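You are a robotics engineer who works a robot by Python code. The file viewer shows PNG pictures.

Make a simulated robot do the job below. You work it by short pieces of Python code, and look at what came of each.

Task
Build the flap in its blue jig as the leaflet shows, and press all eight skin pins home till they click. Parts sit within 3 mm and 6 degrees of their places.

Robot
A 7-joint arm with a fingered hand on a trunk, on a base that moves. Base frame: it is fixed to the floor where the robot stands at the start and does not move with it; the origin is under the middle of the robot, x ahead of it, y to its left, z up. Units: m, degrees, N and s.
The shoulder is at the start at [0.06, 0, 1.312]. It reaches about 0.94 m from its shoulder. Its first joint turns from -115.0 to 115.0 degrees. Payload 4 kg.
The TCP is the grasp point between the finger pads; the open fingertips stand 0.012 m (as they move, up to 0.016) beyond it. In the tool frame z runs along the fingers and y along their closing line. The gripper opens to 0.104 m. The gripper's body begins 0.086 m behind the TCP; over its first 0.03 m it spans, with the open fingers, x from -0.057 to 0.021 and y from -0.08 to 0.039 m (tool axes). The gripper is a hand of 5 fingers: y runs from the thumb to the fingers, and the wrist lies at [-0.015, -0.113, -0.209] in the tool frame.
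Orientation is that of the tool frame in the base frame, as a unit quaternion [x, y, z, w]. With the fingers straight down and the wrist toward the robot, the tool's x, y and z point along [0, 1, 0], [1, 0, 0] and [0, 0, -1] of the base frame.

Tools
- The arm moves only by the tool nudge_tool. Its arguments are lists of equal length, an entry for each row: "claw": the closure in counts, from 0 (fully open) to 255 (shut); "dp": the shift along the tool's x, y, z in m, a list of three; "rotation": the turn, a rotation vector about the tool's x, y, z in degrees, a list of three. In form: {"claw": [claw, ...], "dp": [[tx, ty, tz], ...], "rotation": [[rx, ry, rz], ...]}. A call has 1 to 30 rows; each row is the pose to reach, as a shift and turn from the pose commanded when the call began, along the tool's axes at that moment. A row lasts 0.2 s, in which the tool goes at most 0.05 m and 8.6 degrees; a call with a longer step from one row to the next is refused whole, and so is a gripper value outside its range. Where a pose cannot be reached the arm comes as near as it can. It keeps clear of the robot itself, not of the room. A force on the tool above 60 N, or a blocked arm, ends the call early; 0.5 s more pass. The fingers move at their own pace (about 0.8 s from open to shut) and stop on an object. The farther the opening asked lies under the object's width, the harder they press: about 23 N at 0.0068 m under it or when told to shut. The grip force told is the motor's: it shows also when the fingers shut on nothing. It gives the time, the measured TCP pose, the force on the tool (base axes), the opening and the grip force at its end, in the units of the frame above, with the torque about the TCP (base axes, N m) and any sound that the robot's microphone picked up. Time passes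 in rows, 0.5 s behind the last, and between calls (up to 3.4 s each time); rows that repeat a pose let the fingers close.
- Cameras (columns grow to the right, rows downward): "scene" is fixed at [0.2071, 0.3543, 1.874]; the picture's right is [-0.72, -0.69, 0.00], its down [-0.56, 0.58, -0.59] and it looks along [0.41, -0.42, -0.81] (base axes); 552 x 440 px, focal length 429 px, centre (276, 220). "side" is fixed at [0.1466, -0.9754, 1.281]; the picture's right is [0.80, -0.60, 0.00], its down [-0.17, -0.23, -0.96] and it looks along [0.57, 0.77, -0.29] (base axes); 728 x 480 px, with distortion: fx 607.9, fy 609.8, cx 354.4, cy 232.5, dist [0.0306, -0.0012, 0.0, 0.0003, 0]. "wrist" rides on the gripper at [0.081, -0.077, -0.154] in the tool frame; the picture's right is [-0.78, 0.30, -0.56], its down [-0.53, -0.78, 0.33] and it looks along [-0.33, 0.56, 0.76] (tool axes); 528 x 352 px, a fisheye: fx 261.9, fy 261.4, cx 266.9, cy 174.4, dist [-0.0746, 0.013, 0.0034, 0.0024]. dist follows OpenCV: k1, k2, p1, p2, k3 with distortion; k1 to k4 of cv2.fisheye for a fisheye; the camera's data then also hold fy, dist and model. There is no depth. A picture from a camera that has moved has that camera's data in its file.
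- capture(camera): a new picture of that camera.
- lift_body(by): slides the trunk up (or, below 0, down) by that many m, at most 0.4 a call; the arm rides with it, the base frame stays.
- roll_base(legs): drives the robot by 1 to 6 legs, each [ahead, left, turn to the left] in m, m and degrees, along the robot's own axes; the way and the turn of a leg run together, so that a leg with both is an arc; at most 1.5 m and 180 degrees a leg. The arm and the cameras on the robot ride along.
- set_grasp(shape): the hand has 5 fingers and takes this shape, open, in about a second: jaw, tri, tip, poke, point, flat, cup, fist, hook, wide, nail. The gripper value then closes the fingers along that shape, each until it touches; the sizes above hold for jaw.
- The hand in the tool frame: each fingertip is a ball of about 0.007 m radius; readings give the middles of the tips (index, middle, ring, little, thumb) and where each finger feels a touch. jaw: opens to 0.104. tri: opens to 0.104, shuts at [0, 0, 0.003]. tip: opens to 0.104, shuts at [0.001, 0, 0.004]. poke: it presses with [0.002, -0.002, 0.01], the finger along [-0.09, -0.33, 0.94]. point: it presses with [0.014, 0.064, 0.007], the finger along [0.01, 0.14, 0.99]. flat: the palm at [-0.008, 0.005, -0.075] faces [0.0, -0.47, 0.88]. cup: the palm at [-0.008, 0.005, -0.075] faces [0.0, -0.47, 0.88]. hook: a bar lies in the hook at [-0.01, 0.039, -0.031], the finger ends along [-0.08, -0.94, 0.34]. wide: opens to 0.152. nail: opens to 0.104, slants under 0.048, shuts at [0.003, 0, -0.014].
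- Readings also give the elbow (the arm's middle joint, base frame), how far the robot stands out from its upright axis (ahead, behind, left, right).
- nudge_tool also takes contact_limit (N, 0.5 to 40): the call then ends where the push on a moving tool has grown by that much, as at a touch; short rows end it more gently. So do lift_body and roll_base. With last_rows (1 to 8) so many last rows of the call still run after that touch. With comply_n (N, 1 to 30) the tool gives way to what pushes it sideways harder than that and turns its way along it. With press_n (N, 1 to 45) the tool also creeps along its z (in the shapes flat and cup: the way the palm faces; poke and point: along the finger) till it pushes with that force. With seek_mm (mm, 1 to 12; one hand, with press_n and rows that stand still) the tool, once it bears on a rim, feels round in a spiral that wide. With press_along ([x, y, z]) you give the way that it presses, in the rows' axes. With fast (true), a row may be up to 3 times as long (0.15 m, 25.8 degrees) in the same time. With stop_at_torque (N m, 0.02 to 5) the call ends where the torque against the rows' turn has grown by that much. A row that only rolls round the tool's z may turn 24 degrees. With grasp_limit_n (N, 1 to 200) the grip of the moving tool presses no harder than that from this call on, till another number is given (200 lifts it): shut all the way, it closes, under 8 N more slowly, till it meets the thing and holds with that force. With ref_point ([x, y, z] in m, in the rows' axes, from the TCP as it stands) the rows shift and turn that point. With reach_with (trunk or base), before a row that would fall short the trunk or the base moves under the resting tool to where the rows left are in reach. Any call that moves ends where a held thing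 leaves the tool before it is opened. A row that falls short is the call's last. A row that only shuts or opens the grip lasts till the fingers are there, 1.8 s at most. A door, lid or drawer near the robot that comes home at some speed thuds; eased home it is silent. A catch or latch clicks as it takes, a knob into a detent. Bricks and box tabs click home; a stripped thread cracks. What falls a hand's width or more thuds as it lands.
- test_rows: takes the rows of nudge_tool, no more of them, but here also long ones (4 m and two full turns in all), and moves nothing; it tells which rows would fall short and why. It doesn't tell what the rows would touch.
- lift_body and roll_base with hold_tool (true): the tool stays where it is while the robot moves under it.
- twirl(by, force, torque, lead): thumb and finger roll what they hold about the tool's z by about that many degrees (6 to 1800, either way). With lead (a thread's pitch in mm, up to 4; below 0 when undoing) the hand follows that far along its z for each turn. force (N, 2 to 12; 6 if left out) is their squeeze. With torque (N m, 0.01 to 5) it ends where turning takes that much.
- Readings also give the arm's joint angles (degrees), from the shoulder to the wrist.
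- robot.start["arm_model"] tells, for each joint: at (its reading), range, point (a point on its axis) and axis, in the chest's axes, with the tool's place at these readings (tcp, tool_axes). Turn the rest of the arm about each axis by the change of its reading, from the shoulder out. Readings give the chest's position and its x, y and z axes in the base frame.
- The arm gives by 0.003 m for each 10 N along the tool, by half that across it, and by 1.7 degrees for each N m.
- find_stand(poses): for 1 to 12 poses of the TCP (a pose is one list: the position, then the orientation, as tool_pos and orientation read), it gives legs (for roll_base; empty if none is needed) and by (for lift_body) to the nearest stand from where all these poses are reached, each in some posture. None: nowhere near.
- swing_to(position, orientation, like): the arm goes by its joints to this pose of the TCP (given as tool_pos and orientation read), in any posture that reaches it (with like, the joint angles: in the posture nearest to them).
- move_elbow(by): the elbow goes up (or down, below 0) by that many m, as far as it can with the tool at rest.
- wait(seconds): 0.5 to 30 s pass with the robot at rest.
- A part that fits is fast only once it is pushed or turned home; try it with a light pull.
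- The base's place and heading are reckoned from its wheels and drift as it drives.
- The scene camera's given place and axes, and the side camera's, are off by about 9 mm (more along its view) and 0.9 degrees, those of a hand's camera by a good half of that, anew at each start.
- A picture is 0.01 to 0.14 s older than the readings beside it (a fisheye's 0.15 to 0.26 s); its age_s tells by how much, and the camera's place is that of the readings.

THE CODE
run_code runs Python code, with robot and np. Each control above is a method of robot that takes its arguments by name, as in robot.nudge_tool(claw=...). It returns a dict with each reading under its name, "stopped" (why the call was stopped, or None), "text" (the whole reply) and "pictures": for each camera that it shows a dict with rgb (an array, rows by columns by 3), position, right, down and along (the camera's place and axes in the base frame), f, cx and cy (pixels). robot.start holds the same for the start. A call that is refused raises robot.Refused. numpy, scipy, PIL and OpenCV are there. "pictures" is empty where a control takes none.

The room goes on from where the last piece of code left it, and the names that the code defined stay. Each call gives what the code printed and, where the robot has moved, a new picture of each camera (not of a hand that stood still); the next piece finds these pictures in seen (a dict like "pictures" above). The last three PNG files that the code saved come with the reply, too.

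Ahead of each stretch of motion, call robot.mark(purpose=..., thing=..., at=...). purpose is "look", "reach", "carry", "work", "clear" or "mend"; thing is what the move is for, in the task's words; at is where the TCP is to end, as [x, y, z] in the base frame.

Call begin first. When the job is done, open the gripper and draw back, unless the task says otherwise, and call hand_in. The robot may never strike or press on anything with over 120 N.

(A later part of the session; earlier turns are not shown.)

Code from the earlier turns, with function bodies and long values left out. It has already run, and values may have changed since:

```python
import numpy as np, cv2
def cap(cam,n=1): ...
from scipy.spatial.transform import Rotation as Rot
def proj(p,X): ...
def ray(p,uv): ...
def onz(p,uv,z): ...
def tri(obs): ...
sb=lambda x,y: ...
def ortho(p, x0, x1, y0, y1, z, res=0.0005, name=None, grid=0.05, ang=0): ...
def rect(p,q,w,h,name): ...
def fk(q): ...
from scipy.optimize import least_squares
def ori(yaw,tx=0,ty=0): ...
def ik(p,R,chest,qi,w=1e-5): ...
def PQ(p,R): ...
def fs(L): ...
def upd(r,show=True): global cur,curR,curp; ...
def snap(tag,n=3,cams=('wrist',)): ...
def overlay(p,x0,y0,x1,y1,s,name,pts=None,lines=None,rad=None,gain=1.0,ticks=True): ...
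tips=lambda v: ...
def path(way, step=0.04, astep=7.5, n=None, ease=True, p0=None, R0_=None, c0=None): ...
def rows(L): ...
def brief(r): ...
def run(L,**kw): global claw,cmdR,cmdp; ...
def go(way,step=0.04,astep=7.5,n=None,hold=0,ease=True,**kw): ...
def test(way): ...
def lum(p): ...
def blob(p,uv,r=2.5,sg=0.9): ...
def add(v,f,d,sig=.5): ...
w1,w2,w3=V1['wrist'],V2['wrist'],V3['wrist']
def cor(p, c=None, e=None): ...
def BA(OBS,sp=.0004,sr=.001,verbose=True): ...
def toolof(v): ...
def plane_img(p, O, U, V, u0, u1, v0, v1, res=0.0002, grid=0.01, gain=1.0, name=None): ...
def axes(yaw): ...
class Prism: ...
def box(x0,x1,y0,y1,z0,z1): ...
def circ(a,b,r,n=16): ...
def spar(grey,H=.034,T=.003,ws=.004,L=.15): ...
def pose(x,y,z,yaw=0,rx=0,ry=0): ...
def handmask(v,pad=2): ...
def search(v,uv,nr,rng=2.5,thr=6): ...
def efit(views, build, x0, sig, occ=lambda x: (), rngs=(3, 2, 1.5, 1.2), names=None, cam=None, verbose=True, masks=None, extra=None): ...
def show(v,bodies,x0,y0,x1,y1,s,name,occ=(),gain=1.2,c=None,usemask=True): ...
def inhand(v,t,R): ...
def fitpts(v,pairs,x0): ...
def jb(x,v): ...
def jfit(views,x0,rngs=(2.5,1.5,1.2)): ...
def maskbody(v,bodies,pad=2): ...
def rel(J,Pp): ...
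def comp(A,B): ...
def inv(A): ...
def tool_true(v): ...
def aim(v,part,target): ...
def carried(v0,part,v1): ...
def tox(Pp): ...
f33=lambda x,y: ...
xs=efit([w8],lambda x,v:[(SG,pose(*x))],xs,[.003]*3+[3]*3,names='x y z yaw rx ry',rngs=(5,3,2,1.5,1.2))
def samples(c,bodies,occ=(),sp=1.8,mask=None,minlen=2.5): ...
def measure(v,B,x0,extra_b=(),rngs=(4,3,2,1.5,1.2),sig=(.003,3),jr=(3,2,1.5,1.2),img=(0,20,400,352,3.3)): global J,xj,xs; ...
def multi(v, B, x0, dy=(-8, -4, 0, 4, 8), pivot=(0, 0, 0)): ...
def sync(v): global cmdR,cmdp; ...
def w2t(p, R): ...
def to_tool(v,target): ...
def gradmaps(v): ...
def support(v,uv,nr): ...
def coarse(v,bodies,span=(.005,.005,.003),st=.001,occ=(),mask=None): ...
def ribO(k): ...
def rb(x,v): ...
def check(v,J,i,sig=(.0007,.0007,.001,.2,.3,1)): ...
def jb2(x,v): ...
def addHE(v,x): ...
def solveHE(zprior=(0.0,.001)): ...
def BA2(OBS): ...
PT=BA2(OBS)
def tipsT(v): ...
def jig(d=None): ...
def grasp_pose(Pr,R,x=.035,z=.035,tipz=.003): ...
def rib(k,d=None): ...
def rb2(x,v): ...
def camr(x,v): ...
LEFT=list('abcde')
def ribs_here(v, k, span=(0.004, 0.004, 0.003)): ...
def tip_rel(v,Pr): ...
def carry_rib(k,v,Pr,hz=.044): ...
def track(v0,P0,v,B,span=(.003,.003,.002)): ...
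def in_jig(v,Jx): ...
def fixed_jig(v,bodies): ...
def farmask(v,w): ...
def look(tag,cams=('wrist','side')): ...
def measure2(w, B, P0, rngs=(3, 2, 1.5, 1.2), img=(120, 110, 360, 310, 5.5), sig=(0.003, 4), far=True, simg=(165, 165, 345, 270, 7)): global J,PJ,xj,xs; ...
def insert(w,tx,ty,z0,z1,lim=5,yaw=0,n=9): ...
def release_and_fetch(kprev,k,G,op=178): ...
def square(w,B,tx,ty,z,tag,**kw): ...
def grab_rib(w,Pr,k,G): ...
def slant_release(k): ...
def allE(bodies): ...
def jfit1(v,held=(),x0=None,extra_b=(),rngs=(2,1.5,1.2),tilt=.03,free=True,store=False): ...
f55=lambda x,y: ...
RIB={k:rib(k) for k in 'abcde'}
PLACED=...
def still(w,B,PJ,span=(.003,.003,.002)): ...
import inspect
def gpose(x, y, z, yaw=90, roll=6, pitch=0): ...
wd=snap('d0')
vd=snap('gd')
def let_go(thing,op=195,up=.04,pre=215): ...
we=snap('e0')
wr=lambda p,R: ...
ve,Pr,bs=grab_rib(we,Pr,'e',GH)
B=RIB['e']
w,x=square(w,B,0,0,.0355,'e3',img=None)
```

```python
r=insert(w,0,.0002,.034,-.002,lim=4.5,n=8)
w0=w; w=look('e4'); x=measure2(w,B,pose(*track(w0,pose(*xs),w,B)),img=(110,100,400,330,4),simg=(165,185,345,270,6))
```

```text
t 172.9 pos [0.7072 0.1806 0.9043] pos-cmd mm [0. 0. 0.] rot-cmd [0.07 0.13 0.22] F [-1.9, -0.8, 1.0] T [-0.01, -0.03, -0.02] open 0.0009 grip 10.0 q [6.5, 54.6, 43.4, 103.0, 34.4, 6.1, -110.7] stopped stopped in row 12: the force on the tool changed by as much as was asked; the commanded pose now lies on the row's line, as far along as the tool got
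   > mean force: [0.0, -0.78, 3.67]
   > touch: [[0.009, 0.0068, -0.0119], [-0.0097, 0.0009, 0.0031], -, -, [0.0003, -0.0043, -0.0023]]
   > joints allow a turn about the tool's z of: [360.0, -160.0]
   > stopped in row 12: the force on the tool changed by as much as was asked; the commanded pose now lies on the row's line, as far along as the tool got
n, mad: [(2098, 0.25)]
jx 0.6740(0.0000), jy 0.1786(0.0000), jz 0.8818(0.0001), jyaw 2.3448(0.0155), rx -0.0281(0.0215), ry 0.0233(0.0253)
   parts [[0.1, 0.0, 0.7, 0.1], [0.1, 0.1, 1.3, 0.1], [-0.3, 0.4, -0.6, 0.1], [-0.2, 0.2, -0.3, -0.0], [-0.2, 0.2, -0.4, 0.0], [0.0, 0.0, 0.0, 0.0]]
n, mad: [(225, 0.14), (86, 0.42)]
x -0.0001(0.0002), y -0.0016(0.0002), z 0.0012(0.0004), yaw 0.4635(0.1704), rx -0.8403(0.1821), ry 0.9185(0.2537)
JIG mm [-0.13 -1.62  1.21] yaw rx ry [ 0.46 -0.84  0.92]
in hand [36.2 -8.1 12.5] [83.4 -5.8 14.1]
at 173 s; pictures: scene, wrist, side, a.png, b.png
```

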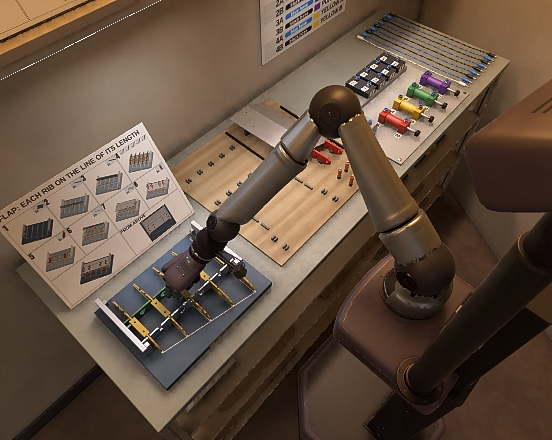

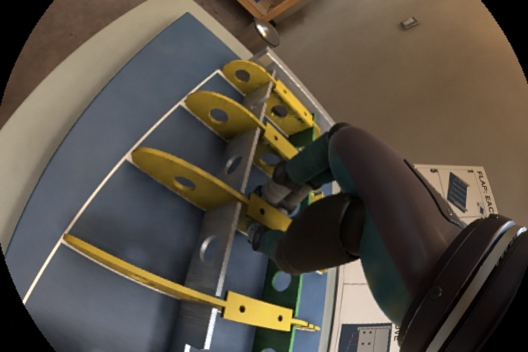

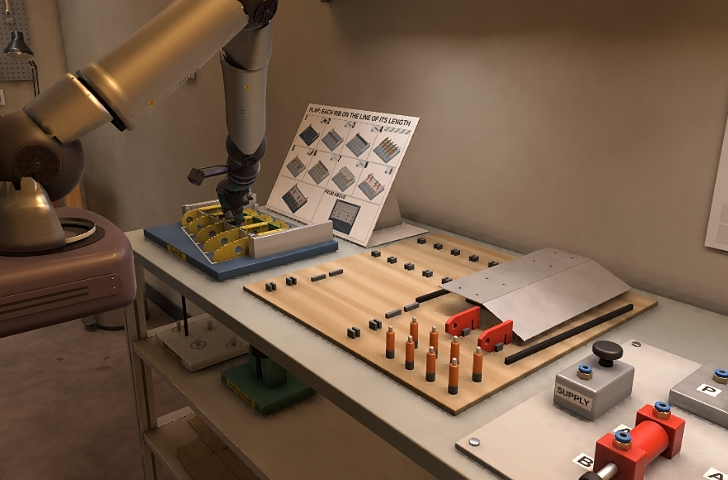

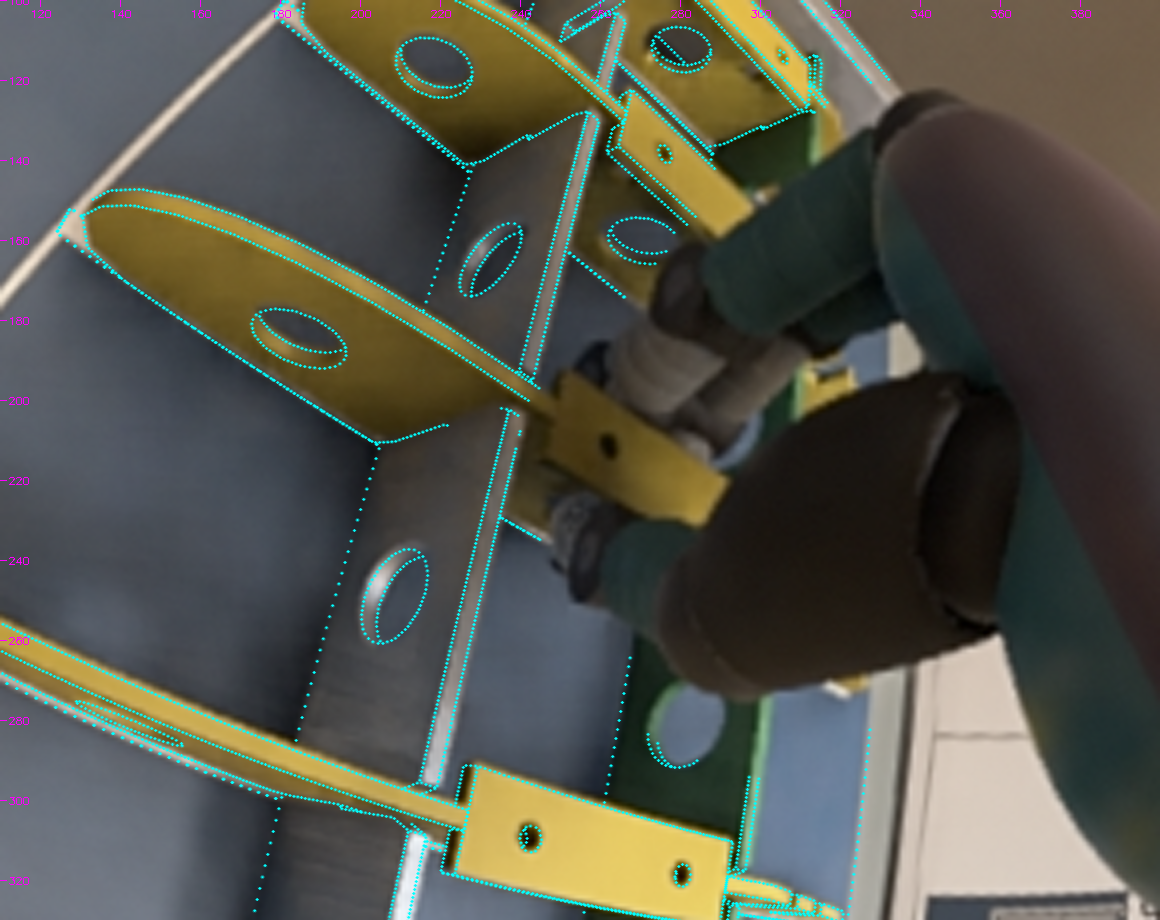

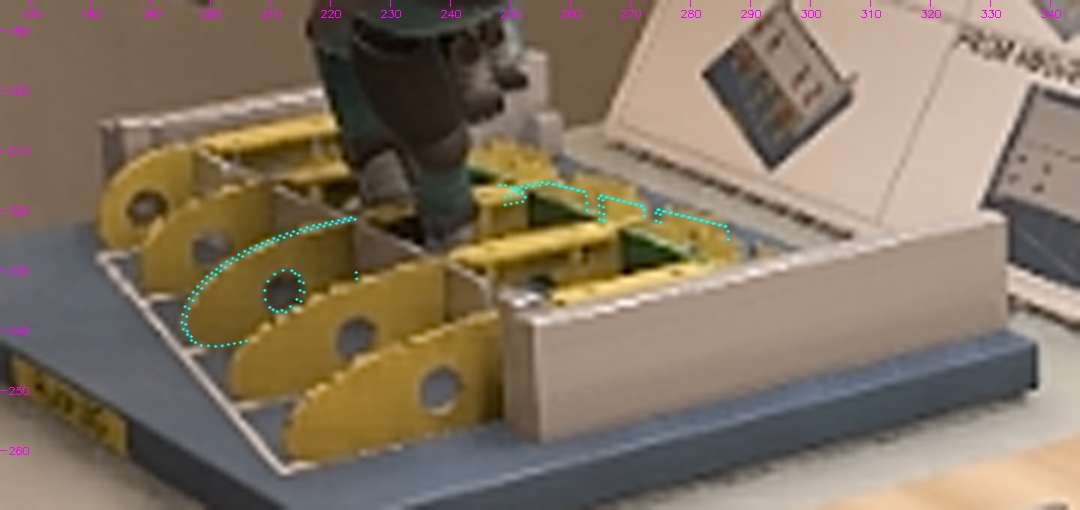

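```python
PLACED.append((RIB['e'],pose(0,0,0)))
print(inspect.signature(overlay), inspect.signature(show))
print({k:np.round(v,4) for k,v in PT.items()})
for nm,vv in (('w1',w1),('w2',w2),('w3',w3)):
    print(nm,proj(cor(vv),[[.75,-.42,.89],[.75,-.48,.89]]).round(0), vv['position'])
sd=cap('side',8); sd['cam']='side'; sc=cap('scene',8); sc['cam']='scene'
overlay(sd,435,295,525,365,12,'a.png')
u=proj(cor(w2),[[.75,-.45,.89]])[0].astype(int); overlay(w2,u[0]-55,u[1]-45,u[0]+55,u[1]+45,10,'b.png')
u=proj(cor(w1),[[.75,-.45,.89]])[0].astype(int); overlay(w1,u[0]-45,u[1]-35,u[0]+45,u[1]+35,10,'c.png')
```

```text
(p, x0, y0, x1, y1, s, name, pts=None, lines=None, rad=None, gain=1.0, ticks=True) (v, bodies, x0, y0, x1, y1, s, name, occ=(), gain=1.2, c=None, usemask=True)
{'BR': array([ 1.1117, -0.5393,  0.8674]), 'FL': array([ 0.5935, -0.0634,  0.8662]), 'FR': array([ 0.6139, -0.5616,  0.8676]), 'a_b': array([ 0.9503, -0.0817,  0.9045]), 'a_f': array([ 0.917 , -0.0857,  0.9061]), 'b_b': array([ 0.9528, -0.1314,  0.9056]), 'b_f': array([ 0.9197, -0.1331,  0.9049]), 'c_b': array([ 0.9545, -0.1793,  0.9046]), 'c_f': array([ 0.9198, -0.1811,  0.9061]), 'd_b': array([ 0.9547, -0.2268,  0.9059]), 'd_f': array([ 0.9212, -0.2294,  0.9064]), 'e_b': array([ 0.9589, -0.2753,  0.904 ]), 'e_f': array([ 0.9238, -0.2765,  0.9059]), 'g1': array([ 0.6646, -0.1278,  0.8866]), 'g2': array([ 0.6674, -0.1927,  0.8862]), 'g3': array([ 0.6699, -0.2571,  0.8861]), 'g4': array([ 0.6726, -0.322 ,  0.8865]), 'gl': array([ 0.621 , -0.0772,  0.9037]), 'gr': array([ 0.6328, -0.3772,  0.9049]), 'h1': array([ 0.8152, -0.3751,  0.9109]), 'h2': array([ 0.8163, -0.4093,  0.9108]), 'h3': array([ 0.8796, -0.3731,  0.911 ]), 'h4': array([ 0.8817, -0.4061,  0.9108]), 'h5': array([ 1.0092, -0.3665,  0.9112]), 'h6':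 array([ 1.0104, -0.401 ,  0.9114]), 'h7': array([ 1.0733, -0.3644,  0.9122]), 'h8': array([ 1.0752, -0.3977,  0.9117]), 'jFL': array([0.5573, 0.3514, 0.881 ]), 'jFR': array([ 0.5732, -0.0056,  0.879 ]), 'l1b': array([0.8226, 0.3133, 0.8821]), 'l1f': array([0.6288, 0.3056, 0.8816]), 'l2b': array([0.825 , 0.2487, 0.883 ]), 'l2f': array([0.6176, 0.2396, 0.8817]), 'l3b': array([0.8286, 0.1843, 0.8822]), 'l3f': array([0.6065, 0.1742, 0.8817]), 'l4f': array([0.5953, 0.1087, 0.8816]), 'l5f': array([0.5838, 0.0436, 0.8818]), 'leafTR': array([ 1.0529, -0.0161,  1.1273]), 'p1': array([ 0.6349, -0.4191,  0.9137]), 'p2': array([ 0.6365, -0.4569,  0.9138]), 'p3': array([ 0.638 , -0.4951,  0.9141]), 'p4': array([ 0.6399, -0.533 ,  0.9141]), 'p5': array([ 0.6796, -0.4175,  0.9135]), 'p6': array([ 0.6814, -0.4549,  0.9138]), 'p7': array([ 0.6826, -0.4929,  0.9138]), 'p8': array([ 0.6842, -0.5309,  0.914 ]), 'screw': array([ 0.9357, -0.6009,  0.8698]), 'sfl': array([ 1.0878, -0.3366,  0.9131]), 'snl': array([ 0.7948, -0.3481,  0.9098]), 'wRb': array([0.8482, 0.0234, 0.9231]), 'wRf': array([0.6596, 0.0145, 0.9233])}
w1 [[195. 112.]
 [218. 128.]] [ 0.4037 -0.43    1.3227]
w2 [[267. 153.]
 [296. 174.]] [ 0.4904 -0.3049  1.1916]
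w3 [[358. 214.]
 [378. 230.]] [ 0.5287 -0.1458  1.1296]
at 173 s; pictures: a.png, b.png, c.png
```

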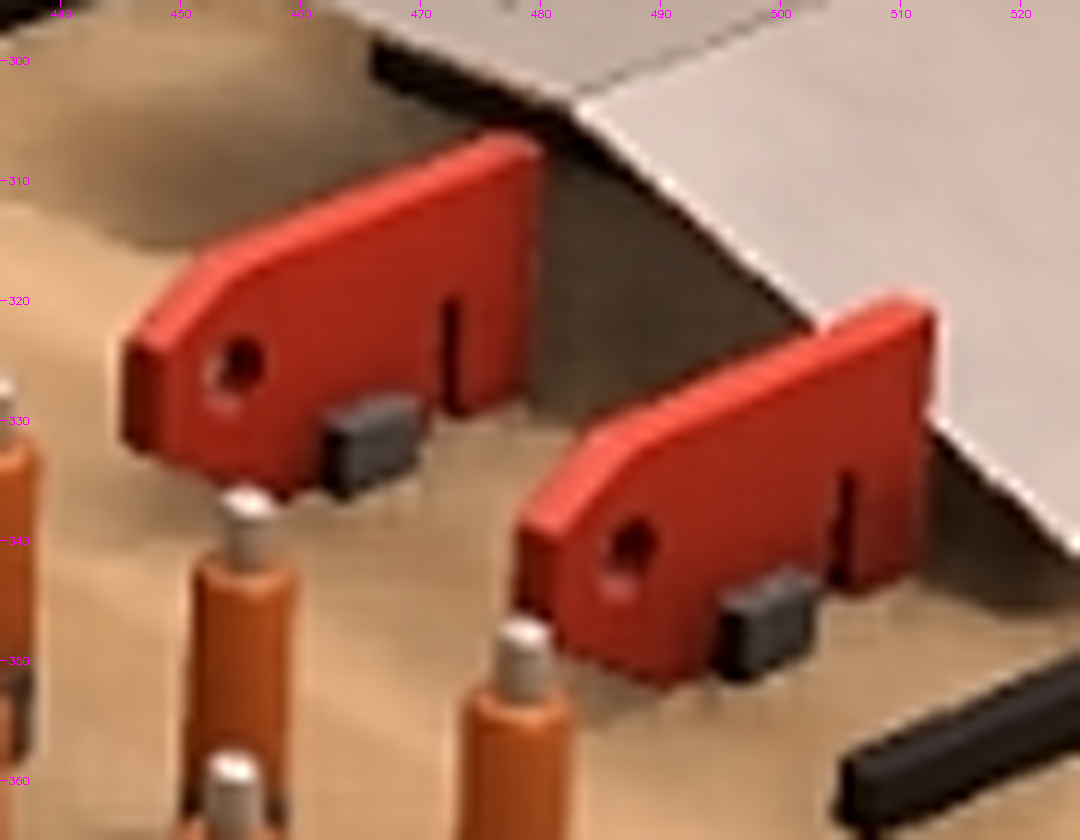

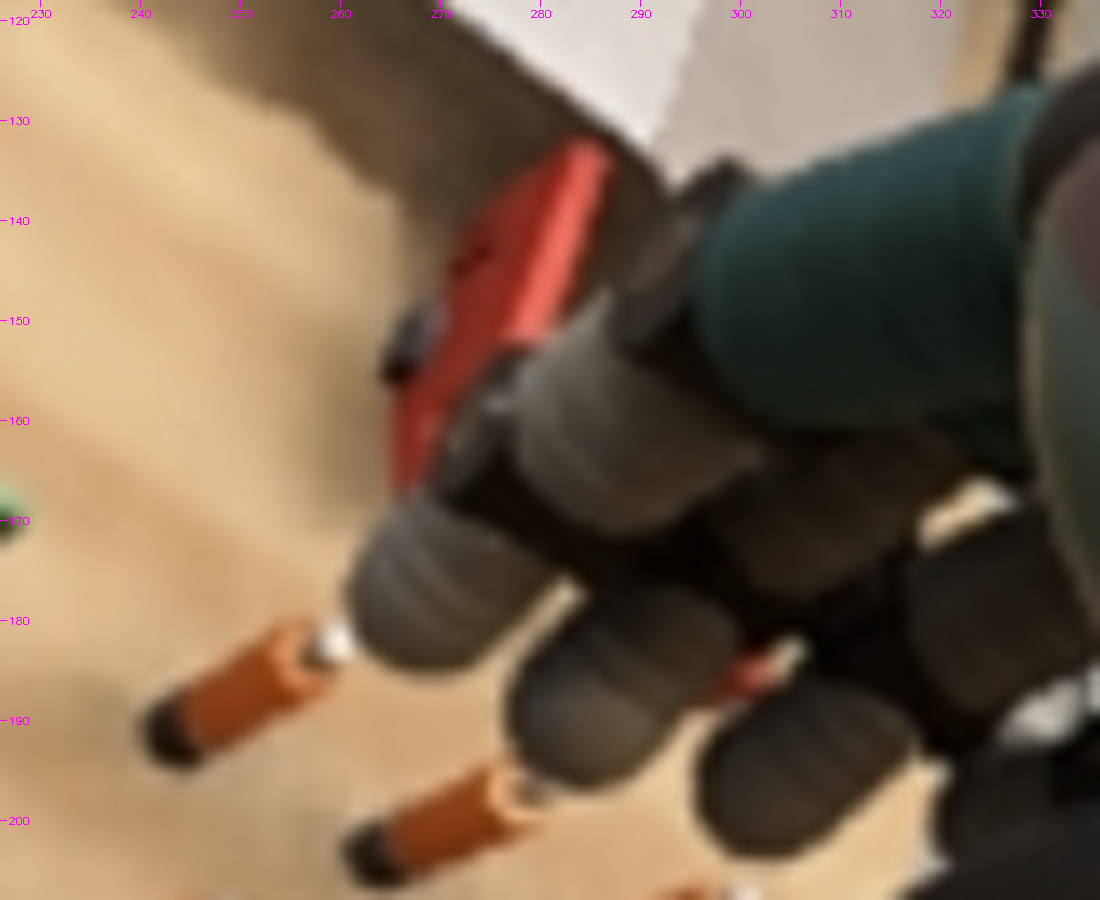

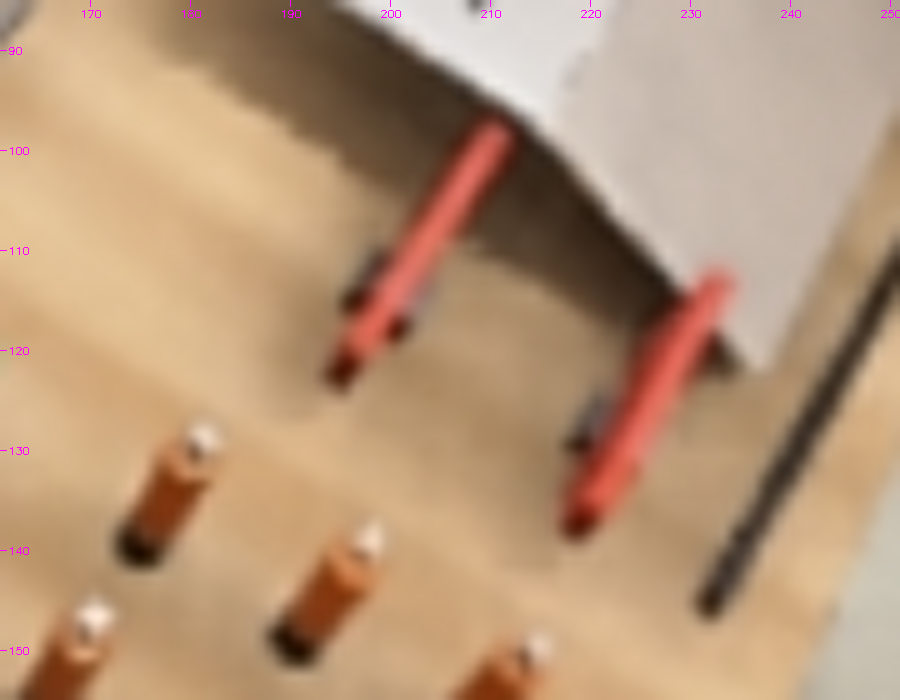

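```python
cs=cor(sd)
X,res=tri([(cs,(478.2,306.8)),(cor(w1),(210.8,97.8)),(cor(w2),(284.8,133.0))]); print(X,res)
X2,res=tri([(cs,(511.2,320.3)),(cor(w1),(232.8,112.5))]); print(X2,res)
Rb=Rot.from_euler('z',2.4,degrees=True).as_matrix()
def onplane(c,uv,O,n):
    d=ray(c,uv)[0]; return c['position']+d*((O-c['position'])@n)/(d@n)
for uv in [(480,307.5),(454.8,318.5),(448.8,324.2),(448.8,332.6),(458.5,336.8),(478.8,328.2),(472.7,319.7),(472.9,329.5),(454.8,326.3)]:
    print(uv,np.round((onplane(cs,uv,X-Rb[:,1]*.003,Rb[:,1])-X)@Rb*1e3,1))
```

```text
[ 0.7975 -0.429   0.9025] [array([-0.,  0.]), array([0.1, 0. ]), array([-0., -0.])]
[ 0.7998 -0.4885  0.9021] [array([-0.2,  0.1]), array([ 0.2, -0.1])]
(480, 307.5) [ 0.7 -3.  -0.3]
(454.8, 318.5) [-54.8  -3.   -1.7]
(448.8, 324.2) [-67.1  -3.   -6.9]
(448.8, 332.6) [-66.3  -3.  -20.3]
(458.5, 336.8) [-44.6  -3.  -33.8]
(478.8, 328.2) [  0.9  -3.  -34.1]
(472.7, 319.7) [-14.6  -3.  -15.6]
(472.9, 329.5) [-12.8  -3.  -32. ]
(454.8, 326.3) [-53.9  -3.  -14.2]
at 173 s; pictures: none, as the robot has not moved
```

```python
BD=dict(T=.006,H=.034,xr=.0145,xb=-.0405,xn=-.0525,zn1=.027,zn0=.0137,xc=-.0305,sw=.002,sd=.018,hx=-.040,hz=.0198,hr=.0045,zb=.034)
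def brk(d):
    s=d['sw']
    pr=[(d['xn'],d['zn0']),(d['xc'],0),(-s-.0015,0),(-s,.004),(-s,d['sd']),(s,d['sd']),(s,.004),(s+.0015,0),(d['xr'],0),(d['xr'],d['H']),(d['xb'],d['zb']),(d['xn'],d['zn1'])]
    return [Prism(pr,(0,2),-d['T']/2,d['T']/2,holes=[circ(d['hx'],d['hz'],d['hr'])])]
KB=['T','H','xr','xb','xn','zn1','zn0','xc','sd','hx','hz','hr','zb']
BX=[np.r_[X-Rb[:,0]*.014-[0,0,.034],2.4],np.r_[X2-Rb[:,0]*.014-[0,0,.034],2.4]]
sc['mask']=np.zeros(sc['rgb'].shape[:2],np.uint8); sd['mask']=np.zeros(sd['rgb'].shape[:2],np.uint8)
CLIP=[box(-.0225,-.0065,.0035,.0085,0,.01),box(-.0225,-.0065,-.0085,-.0035,0,.01)]
def bb(x,v):
    d=dict(BD); d.update({k:BD[k]+x[i] for i,k in enumerate(KB)}); n=len(KB); B_=brk(d)
    return [(B_,pose(*(BX[j]+np.r_[x[n+2*j:n+2*j+2],x[n+4],0]))) for j in (0,1)]
n=len(KB)
xb_=efit([sd,sc,w1,w2],bb,np.zeros(n+5),[.0003]+[.001]*(n-1)+[.001]*5,rngs=(1.5,1.2,1.),occ=lambda x:[(CLIP,q) for _,q in bb(x,None)],names=' '.join(KB)+' x1 y1 x2 y2 z')
show(sd,bb(xb_,sd),435,295,525,365,12,'a.png',occ=[(CLIP,q) for _,q in bb(xb_,None)])
u=proj(cor(sc),[[.76,-.45,.89]])[0].astype(int); show(sc,bb(xb_,sd),u[0]-25,u[1]-20,u[0]+25,u[1]+20,16,'b.png')
print({k:round((BD[k]+xb_[i])*1e3,1) for i,k in enumerate(KB)})
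```

```text
n, mad: [(159, 0.16), (65, 0.49), (93, 0.27), (42, 0.45)]
T -0.0000(0.0002), H 0.0000(0.0004), xr 0.0000(0.0005), xb -0.0000(0.0008), xn -0.0001(0.0006), zn1 -0.0000(0.0006), zn0 -0.0000(0.0008), xc -0.0000(0.0008), sd 0.0000(0.0010), hx -0.0000(0.0010), hz -0.0000(0.0010), hr -0.0000(0.0010), zb -0.0000(0.0004), x1 -0.0001(0.0004), y1 -0.0002(0.0002), x2 -0.0000(0.0004), y2 -0.0001(0.0002), z -0.0000(0.0003)
{'T': np.float64(6.0), 'H': np.float64(34.0), 'xr': np.float64(14.5), 'xb': np.float64(-40.5), 'xn': np.float64(-52.6), 'zn1': np.float64(27.0), 'zn0': np.float64(13.7), 'xc': np.float64(-30.5), 'sd': np.float64(18.0), 'hx': np.float64(-40.0), 'hz': np.float64(19.8), 'hr': np.float64(4.5), 'zb': np.float64(34.0)}
at 173 s; pictures: a.png, b.png
```

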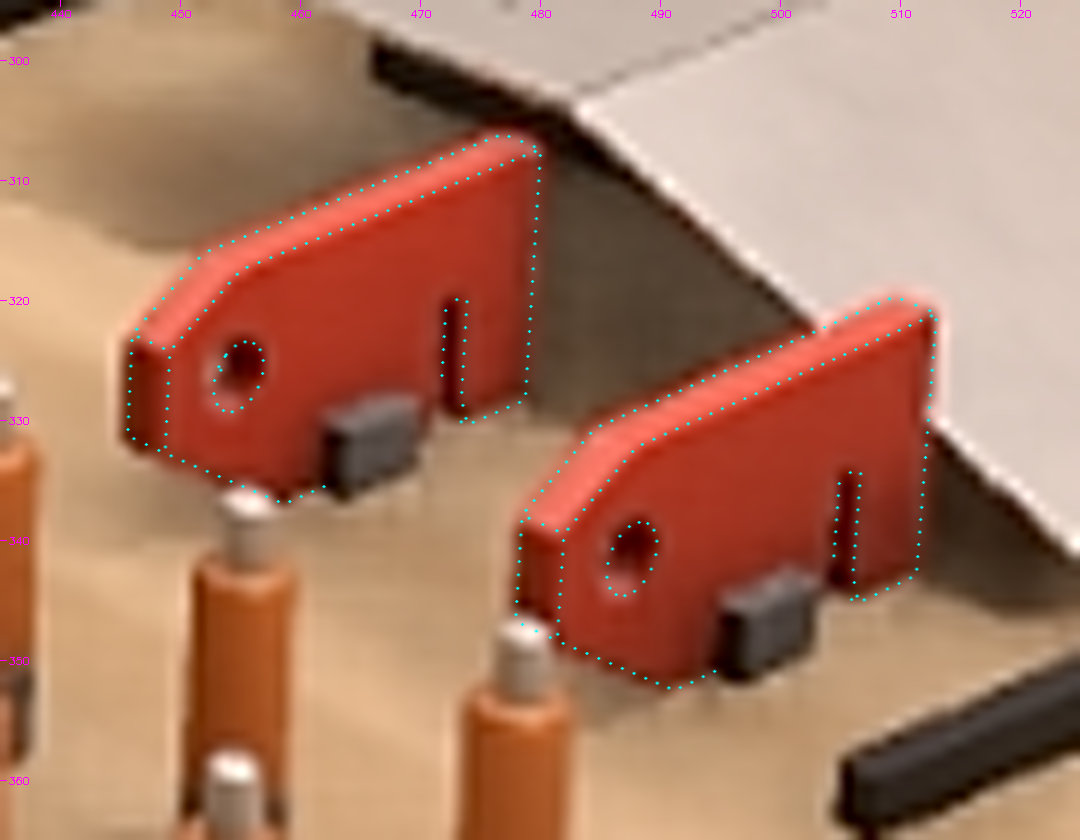

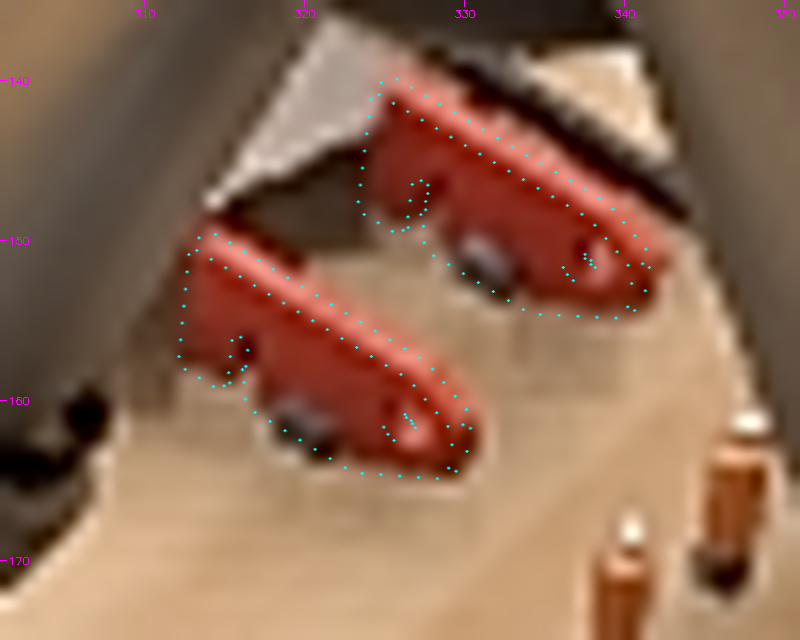

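```python
BRK=brk(BD)
src=inspect.getsource(efit).replace("s=least_squares(f,(x-x00)/sig,diff_step=None,max_nfev=12); x=x00+s.x*sig","z0=(x-x00)/sig; s=least_squares(lambda u:f(z0+u),np.zeros(len(x)),max_nfev=15); s.x=s.x+z0; x=x00+s.x*sig").replace('def efit(','def efit2(')
exec(src)
SD=dict(x0=-.009,xk=.078,x1=.156,z1=-.030,hl=.149,t=.001,hr=.0025,p0=.018,p1=.052)
def skin(d):
    t=d['t']; hs=[circ(a,b,d['hr']) for a in (d['p0'],d['p1']) for b in (-.13,-.065,.065,.13)]
    return [Prism([(d['x0'],-d['hl']),(d['xk'],-d['hl']),(d['xk'],d['hl']),(d['x0'],d['hl'])],(0,1),-t,0,holes=hs),
            Prism([(d['xk'],0),(d['x1'],d['z1']),(d['x1'],d['z1']-t),(d['xk'],-t)],(0,2),-d['hl'],d['hl'])]
# skin frame: origin on the top face over jig x=0,y=0
A=np.array([(a,b,0) for b in (-.13,-.065,.065,.13) for a in (.018,.052)]); Bp=np.array([PT['h%d'%i] for i in range(1,9)])
s=least_squares(lambda x:(A@pose(*x)[1].T+x[:3]-Bp).ravel(),[.945,-.35,.911,-87.6,0,0]); SX=s.x; print(SX,np.abs(s.fun).max())
for i,vv in enumerate((sd,w1,ve)):
    u=proj(cor(vv),comp(pose(*SX),pose(.07,-.03,0))[0])[0].astype(int)
    if vv is sd: show(vv,[(skin(SD),pose(*SX))],410,235,645,365,5,'a.png')
    elif vv is w1: show(vv,[(skin(SD),pose(*SX))],160,20,300,150,7,'b.png')
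    else: show(vv,[(skin(SD),pose(*SX))],0,110,380,352,3,'c.png')
```

```text
[  0.9436  -0.3517   0.9114 -87.5062   0.2362   0.2435] 0.0009123973947622321
at 173 s; pictures: a.png, b.png, c.png
```

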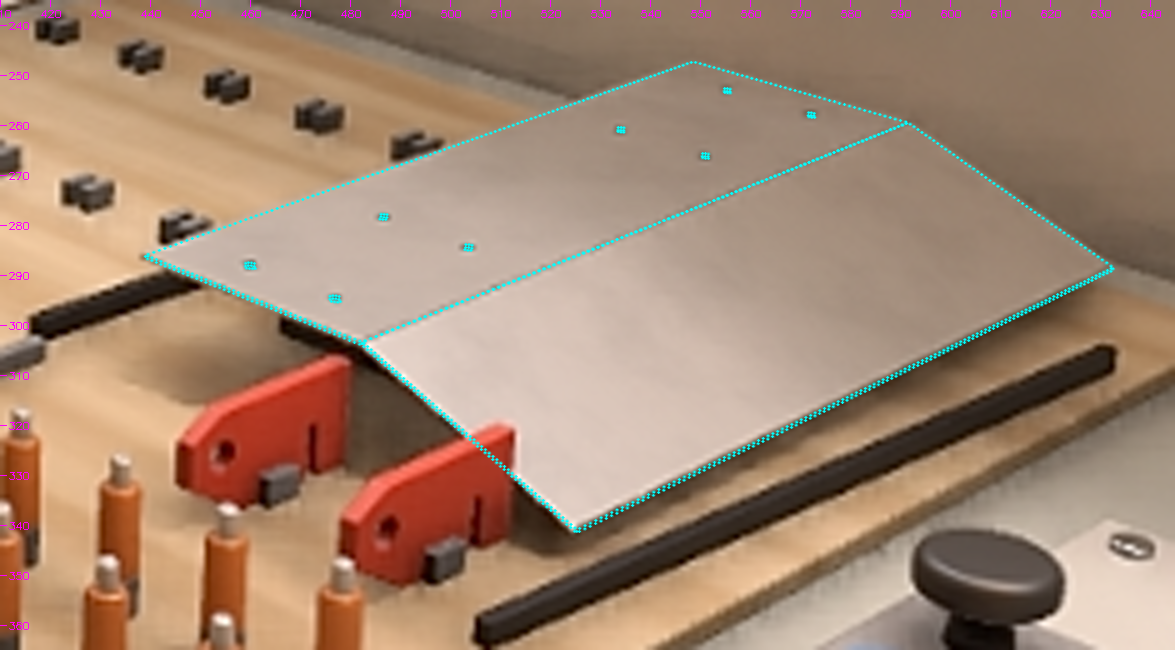

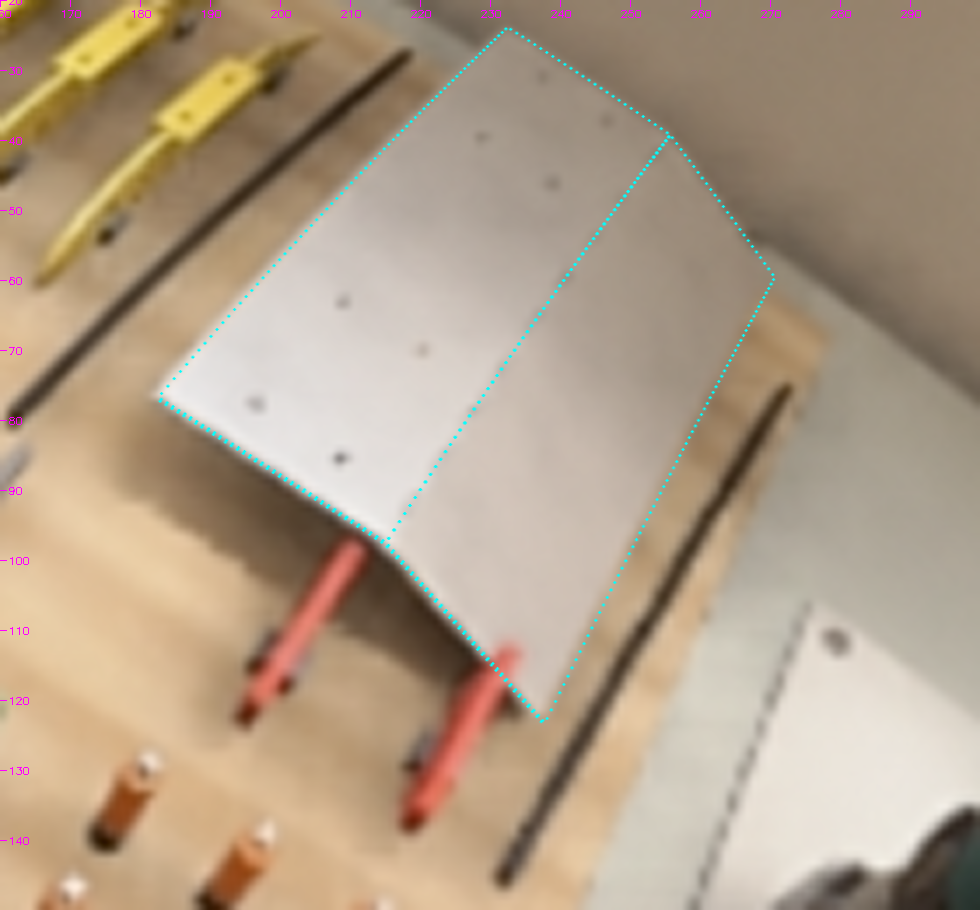

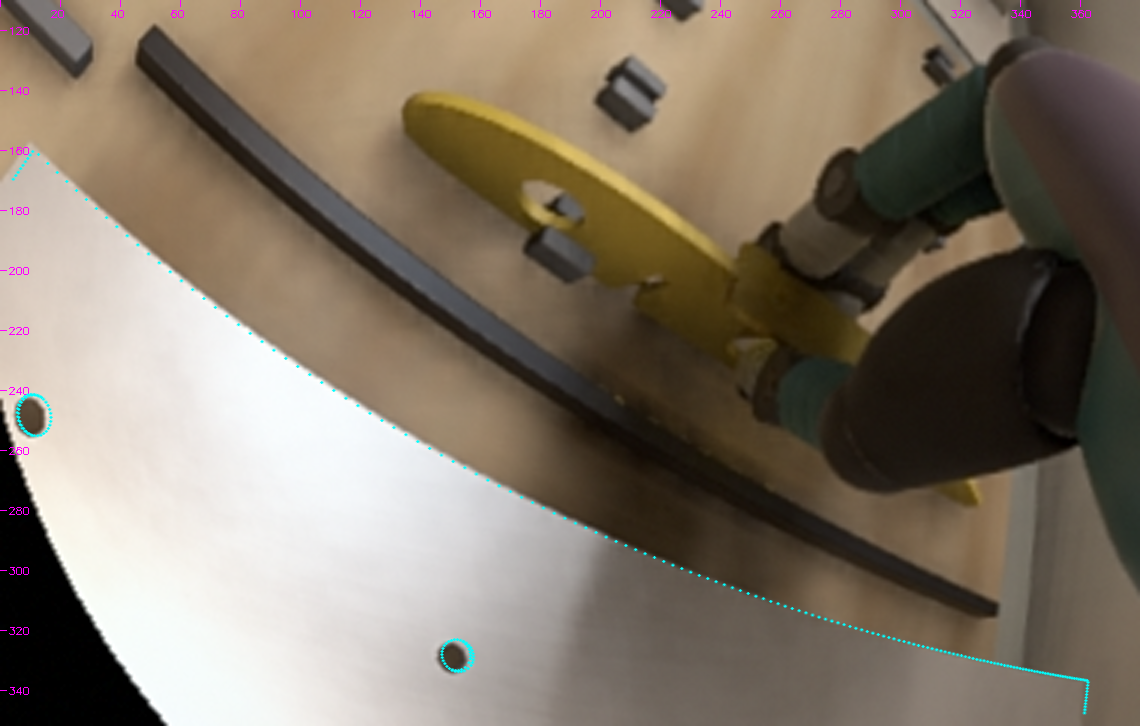

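```python
KS=['x0','xk','x1','z1','hl','hr']; n=len(KS)
VS=[sd,w1,w2,we,ve,wd]
def camS(x,v,n0):
    i=[k for k,a in enumerate(VS) if a is v][0]; c=cor(v)
    if i>0: c=dict(c); c['position']=c['position']+x[n0+3*(i-1):n0+3*i]
    return c
STD=dict(L=.29,w=.006)
def strg(L,w): return [box(-w/2,w/2,-L/2,L/2,0,w)]
a1=onz(cs,(415.8,300),.871); b1=onz(cor(w1),(218.3,27.5),.871); a2=onz(cs,(506,361),.871); b2=onz(cs,(632,306.3),.871); print(a1,b1,a2,b2)
TX=[np.r_[(a1+b1)[:2]/2,.868,-90+np.degrees(np.arctan2(*(b1-a1)[1::-1]))],np.r_[(a2+b2)[:2]/2,.868,-90+np.degrees(np.arctan2(*(b2-a2)[1::-1]))]]; print(TX,np.linalg.norm(a1-b1),np.linalg.norm(a2-b2))
L0=(np.linalg.norm(a1-b1)+np.linalg.norm(a2-b2))/2-.002
def bs_(x,v):
    d=dict(SD); d.update({k:SD[k]+x[i] for i,k in enumerate(KS)})
    S_=strg(L0+x[n+6],.006+x[n+7])
    return [(skin(d),pose(*(SX+x[n:n+6])))]+[(S_,pose(*(TX[j]+np.r_[x[n+8+3*j:n+10+3*j],x[n+14],x[n+10+3*j]]))) for j in (0,1)]
n0=n+15
sig=[.001]*5+[.0003]+[.001]*3+[.3]*3+[.003,.0005]+[.002,.002,.3]*2+[.001]+[.0008]*(3*(len(VS)-1))
occb=[(BRK,pose(*b)) for b in BX]
xs_=efit2(VS,bs_,np.zeros(len(sig)),sig,cam=lambda x,v:camS(x,v,n0),occ=lambda x:occb,rngs=(2.5,2,1.5,1.2),names=' '.join(KS)+' x y z yaw rx ry L w x1 y1 a1 x2 y2 a2 z')
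print(np.round(xs_[n0:].reshape(-1,3)*1e3,1))
show(sd,bs_(xs_,sd),410,235,645,370,5,'a.png',occ=occb); show(ve,bs_(xs_,ve),0,110,380,352,3,'c.png',c=camS(xs_,ve,n0))
print({k:round((SD[k]+xs_[i])*1e3,2) for i,k in enumerate(KS)},L0+xs_[n+6])
```

```text
[ 0.7905 -0.3007  0.871 ] [ 1.0931 -0.305   0.871 ] [ 0.7488 -0.5247  0.871 ] [ 1.0521 -0.5284  0.871 ]
[array([  0.9418,  -0.3028,   0.868 , -90.8117]), array([  0.9004,  -0.5266,   0.868 , -90.7062])] 0.30265247194873673 0.30332496652973107
n, mad: [(747, 0.19), (463, 0.21), (429, 0.21), (338, 0.16), (307, 0.16), (188, 0.57)]
x0 -0.0006(0.0003), xk 0.0013(0.0004), x1 -0.0006(0.0004), z1 0.0012(0.0003), hl 0.0005(0.0003), hr -0.0001(0.0002), x 0.0005(0.0004), y 0.0002(0.0003), z -0.0000(0.0002), yaw -0.1975(0.0209), rx 0.0160(0.0471), ry 0.3765(0.1065), L -0.0003(0.0014), w 0.0006(0.0001), x1 -0.0019(0.0010), y1 -0.0003(0.0003), a1 -0.8813(0.0308), x2 -0.0038(0.0008), y2 -0.0036(0.0002), a2 -0.0690(0.0630), z 0.0021(0.0002)
[[ 0.1 -0.2  0.3]
 [ 0.2  0.  -0.1]
 [-1.1  0.7  0.6]
 [ 1.6  0.7  1. ]
 [-0.1  0.1 -2.1]]
{'x0': np.float64(-9.63), 'xk': np.float64(79.27), 'x1': np.float64(155.4), 'z1': np.float64(-28.78), 'hl': np.float64(149.48), 'hr': np.float64(2.37)} 0.3007007709273755
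at 173 s; pictures: a.png, c.png
```

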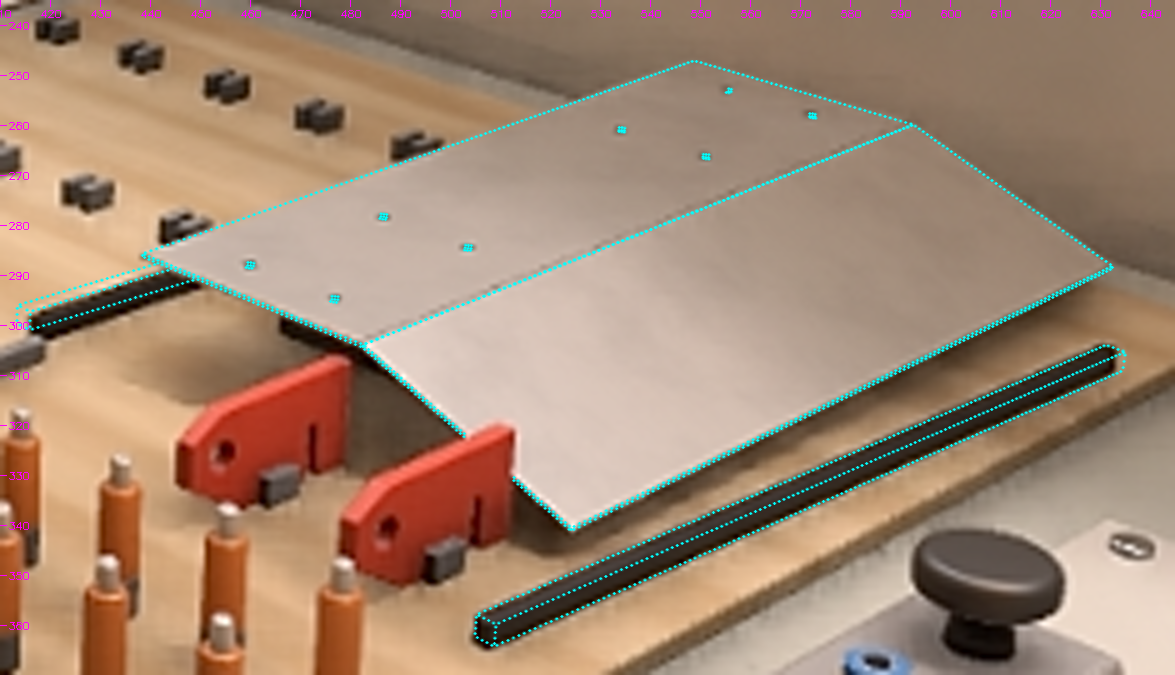

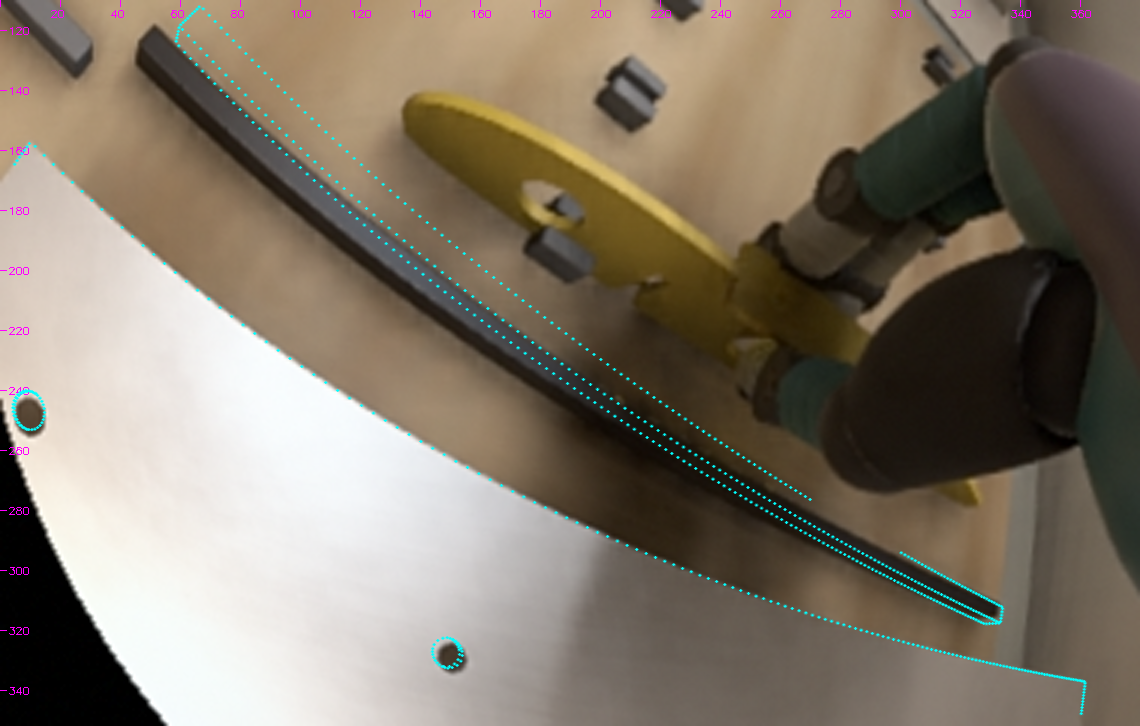

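```python
for vv in (wd,vd,we,ve): print(vv['tag'],vv['position'])
a1,r1=tri([(cs,(416.2,300.2)),(cor(ve),(49.5,127.5)),(cor(we),(48,150)),(cor(wd),(102.5,276))]); print(a1,r1)
b1,r2=tri([(cor(w1),(218.3,27.5)),(cor(ve),(331.5,313)),(cor(we),(309.5,317))]); print(b1,r2)
a2,r3=tri([(cs,(506,361)),(cor(w1),(232,145.5))]); b2,r4=tri([(cs,(632,306.3)),(cor(w1),(272.5,75))]); print(a2,r3,b2,r4)
print(np.linalg.norm(a1-b1),np.linalg.norm(a2-b2))
```

```text
d0 [ 0.7758 -0.3213  1.07  ]
gd [ 0.777  -0.3248  1.0382]
e0 [ 0.8318 -0.3743  1.0434]
ge [ 0.828  -0.3741  1.0132]
[ 0.7872 -0.3089  0.8733] [array([1.5, 0.6]), array([ 2.5, -0.6]), array([-1.3, -2.1]), array([-1. , -1.1])]
[ 1.0962 -0.3042  0.8688] [array([-0.1,  0. ]), array([0.3, 0.4]), array([-0.1, -0.2])]
[ 0.7445 -0.5278  0.8738] [array([-0.,  0.]), array([ 0.1, -0. ])] [ 1.0455 -0.5321  0.8745] [array([ 0.3, -0.3]), array([-0.1,  0.1])]
0.3091171544425929 0.30097926150250887
at 173 s; pictures: none, as the robot has not moved
```

```python
a1=onz(cor(ve),(49.5,127.5),.872); b1=onz(cor(ve),(331.5,313),.872); print(a1,b1)
TX=[np.r_[(a1+b1)[:2]/2,.869,-90+np.degrees(np.arctan2(*(b1-a1)[1::-1]))],np.r_[(a2+b2)[:2]/2,.869,-90+np.degrees(np.arctan2(*(b2-a2)[1::-1]))]]; L0=.299
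xs_=efit2(VS,bs_,np.zeros(len(sig)),sig,cam=lambda x,v:camS(x,v,n0),occ=lambda x:occb,rngs=(3,2.5,2,1.5,1.2),names=' '.join(KS)+' x y z yaw rx ry L w x1 y1 a1 x2 y2 a2 z')
print(np.round(xs_[n0:].reshape(-1,3)*1e3,1))
show(sd,bs_(xs_,sd),410,235,645,370,5,'a.png',occ=occb); show(ve,bs_(xs_,ve),0,110,380,352,3,'c.png',c=camS(xs_,ve,n0))
print({k:round((SD[k]+xs_[i])*1e3,2) for i,k in enumerate(KS)},L0+xs_[n+6],[tox(q) for _,q in bs_(xs_,None)])
```

```text
[ 0.7857 -0.3098  0.872 ] [ 1.0897 -0.3055  0.872 ]
n, mad: [(750, 0.21), (494, 0.19), (429, 0.18), (534, 0.1), (502, 0.13), (307, 0.17)]
x0 -0.0006(0.0005), xk 0.0013(0.0005), x1 -0.0006(0.0005), z1 0.0012(0.0003), hl 0.0001(0.0003), hr 0.0000(0.0003), x 0.0002(0.0004), y -0.0000(0.0005), z 0.0001(0.0002), yaw -0.2162(0.0214), rx 0.0679(0.0506), ry 0.3224(0.1055), L 0.0016(0.0008), w 0.0004(0.0000), x1 -0.0020(0.0005), y1 -0.0004(0.0003), a1 -0.5086(0.0151), x2 0.0000(0.0008), y2 -0.0007(0.0002), a2 0.0032(0.0624), z 0.0017(0.0002)
[[-0.2 -0.5  0.7]
 [ 0.2 -0.3 -0.1]
 [-1.2  0.6 -0.2]
 [ 1.6  0.5  0.7]
 [-0.1  0.4 -0.4]]
{'x0': np.float64(-9.6), 'xk': np.float64(79.25), 'x1': np.float64(155.37), 'z1': np.float64(-28.82), 'hl': np.float64(149.1), 'hr': np.float64(2.5)} 0.3006495826172327 [array([  0.9438,  -0.3517,   0.9115, -87.7224,   0.3041,   0.5659]), array([  0.9357,  -0.308 ,   0.8707, -89.6874,   0.    ,   0.    ]), array([  0.895 ,  -0.5306,   0.8707, -90.7983,   0.    ,   0.    ])]
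at 173 s; pictures: a.png, c.png
```

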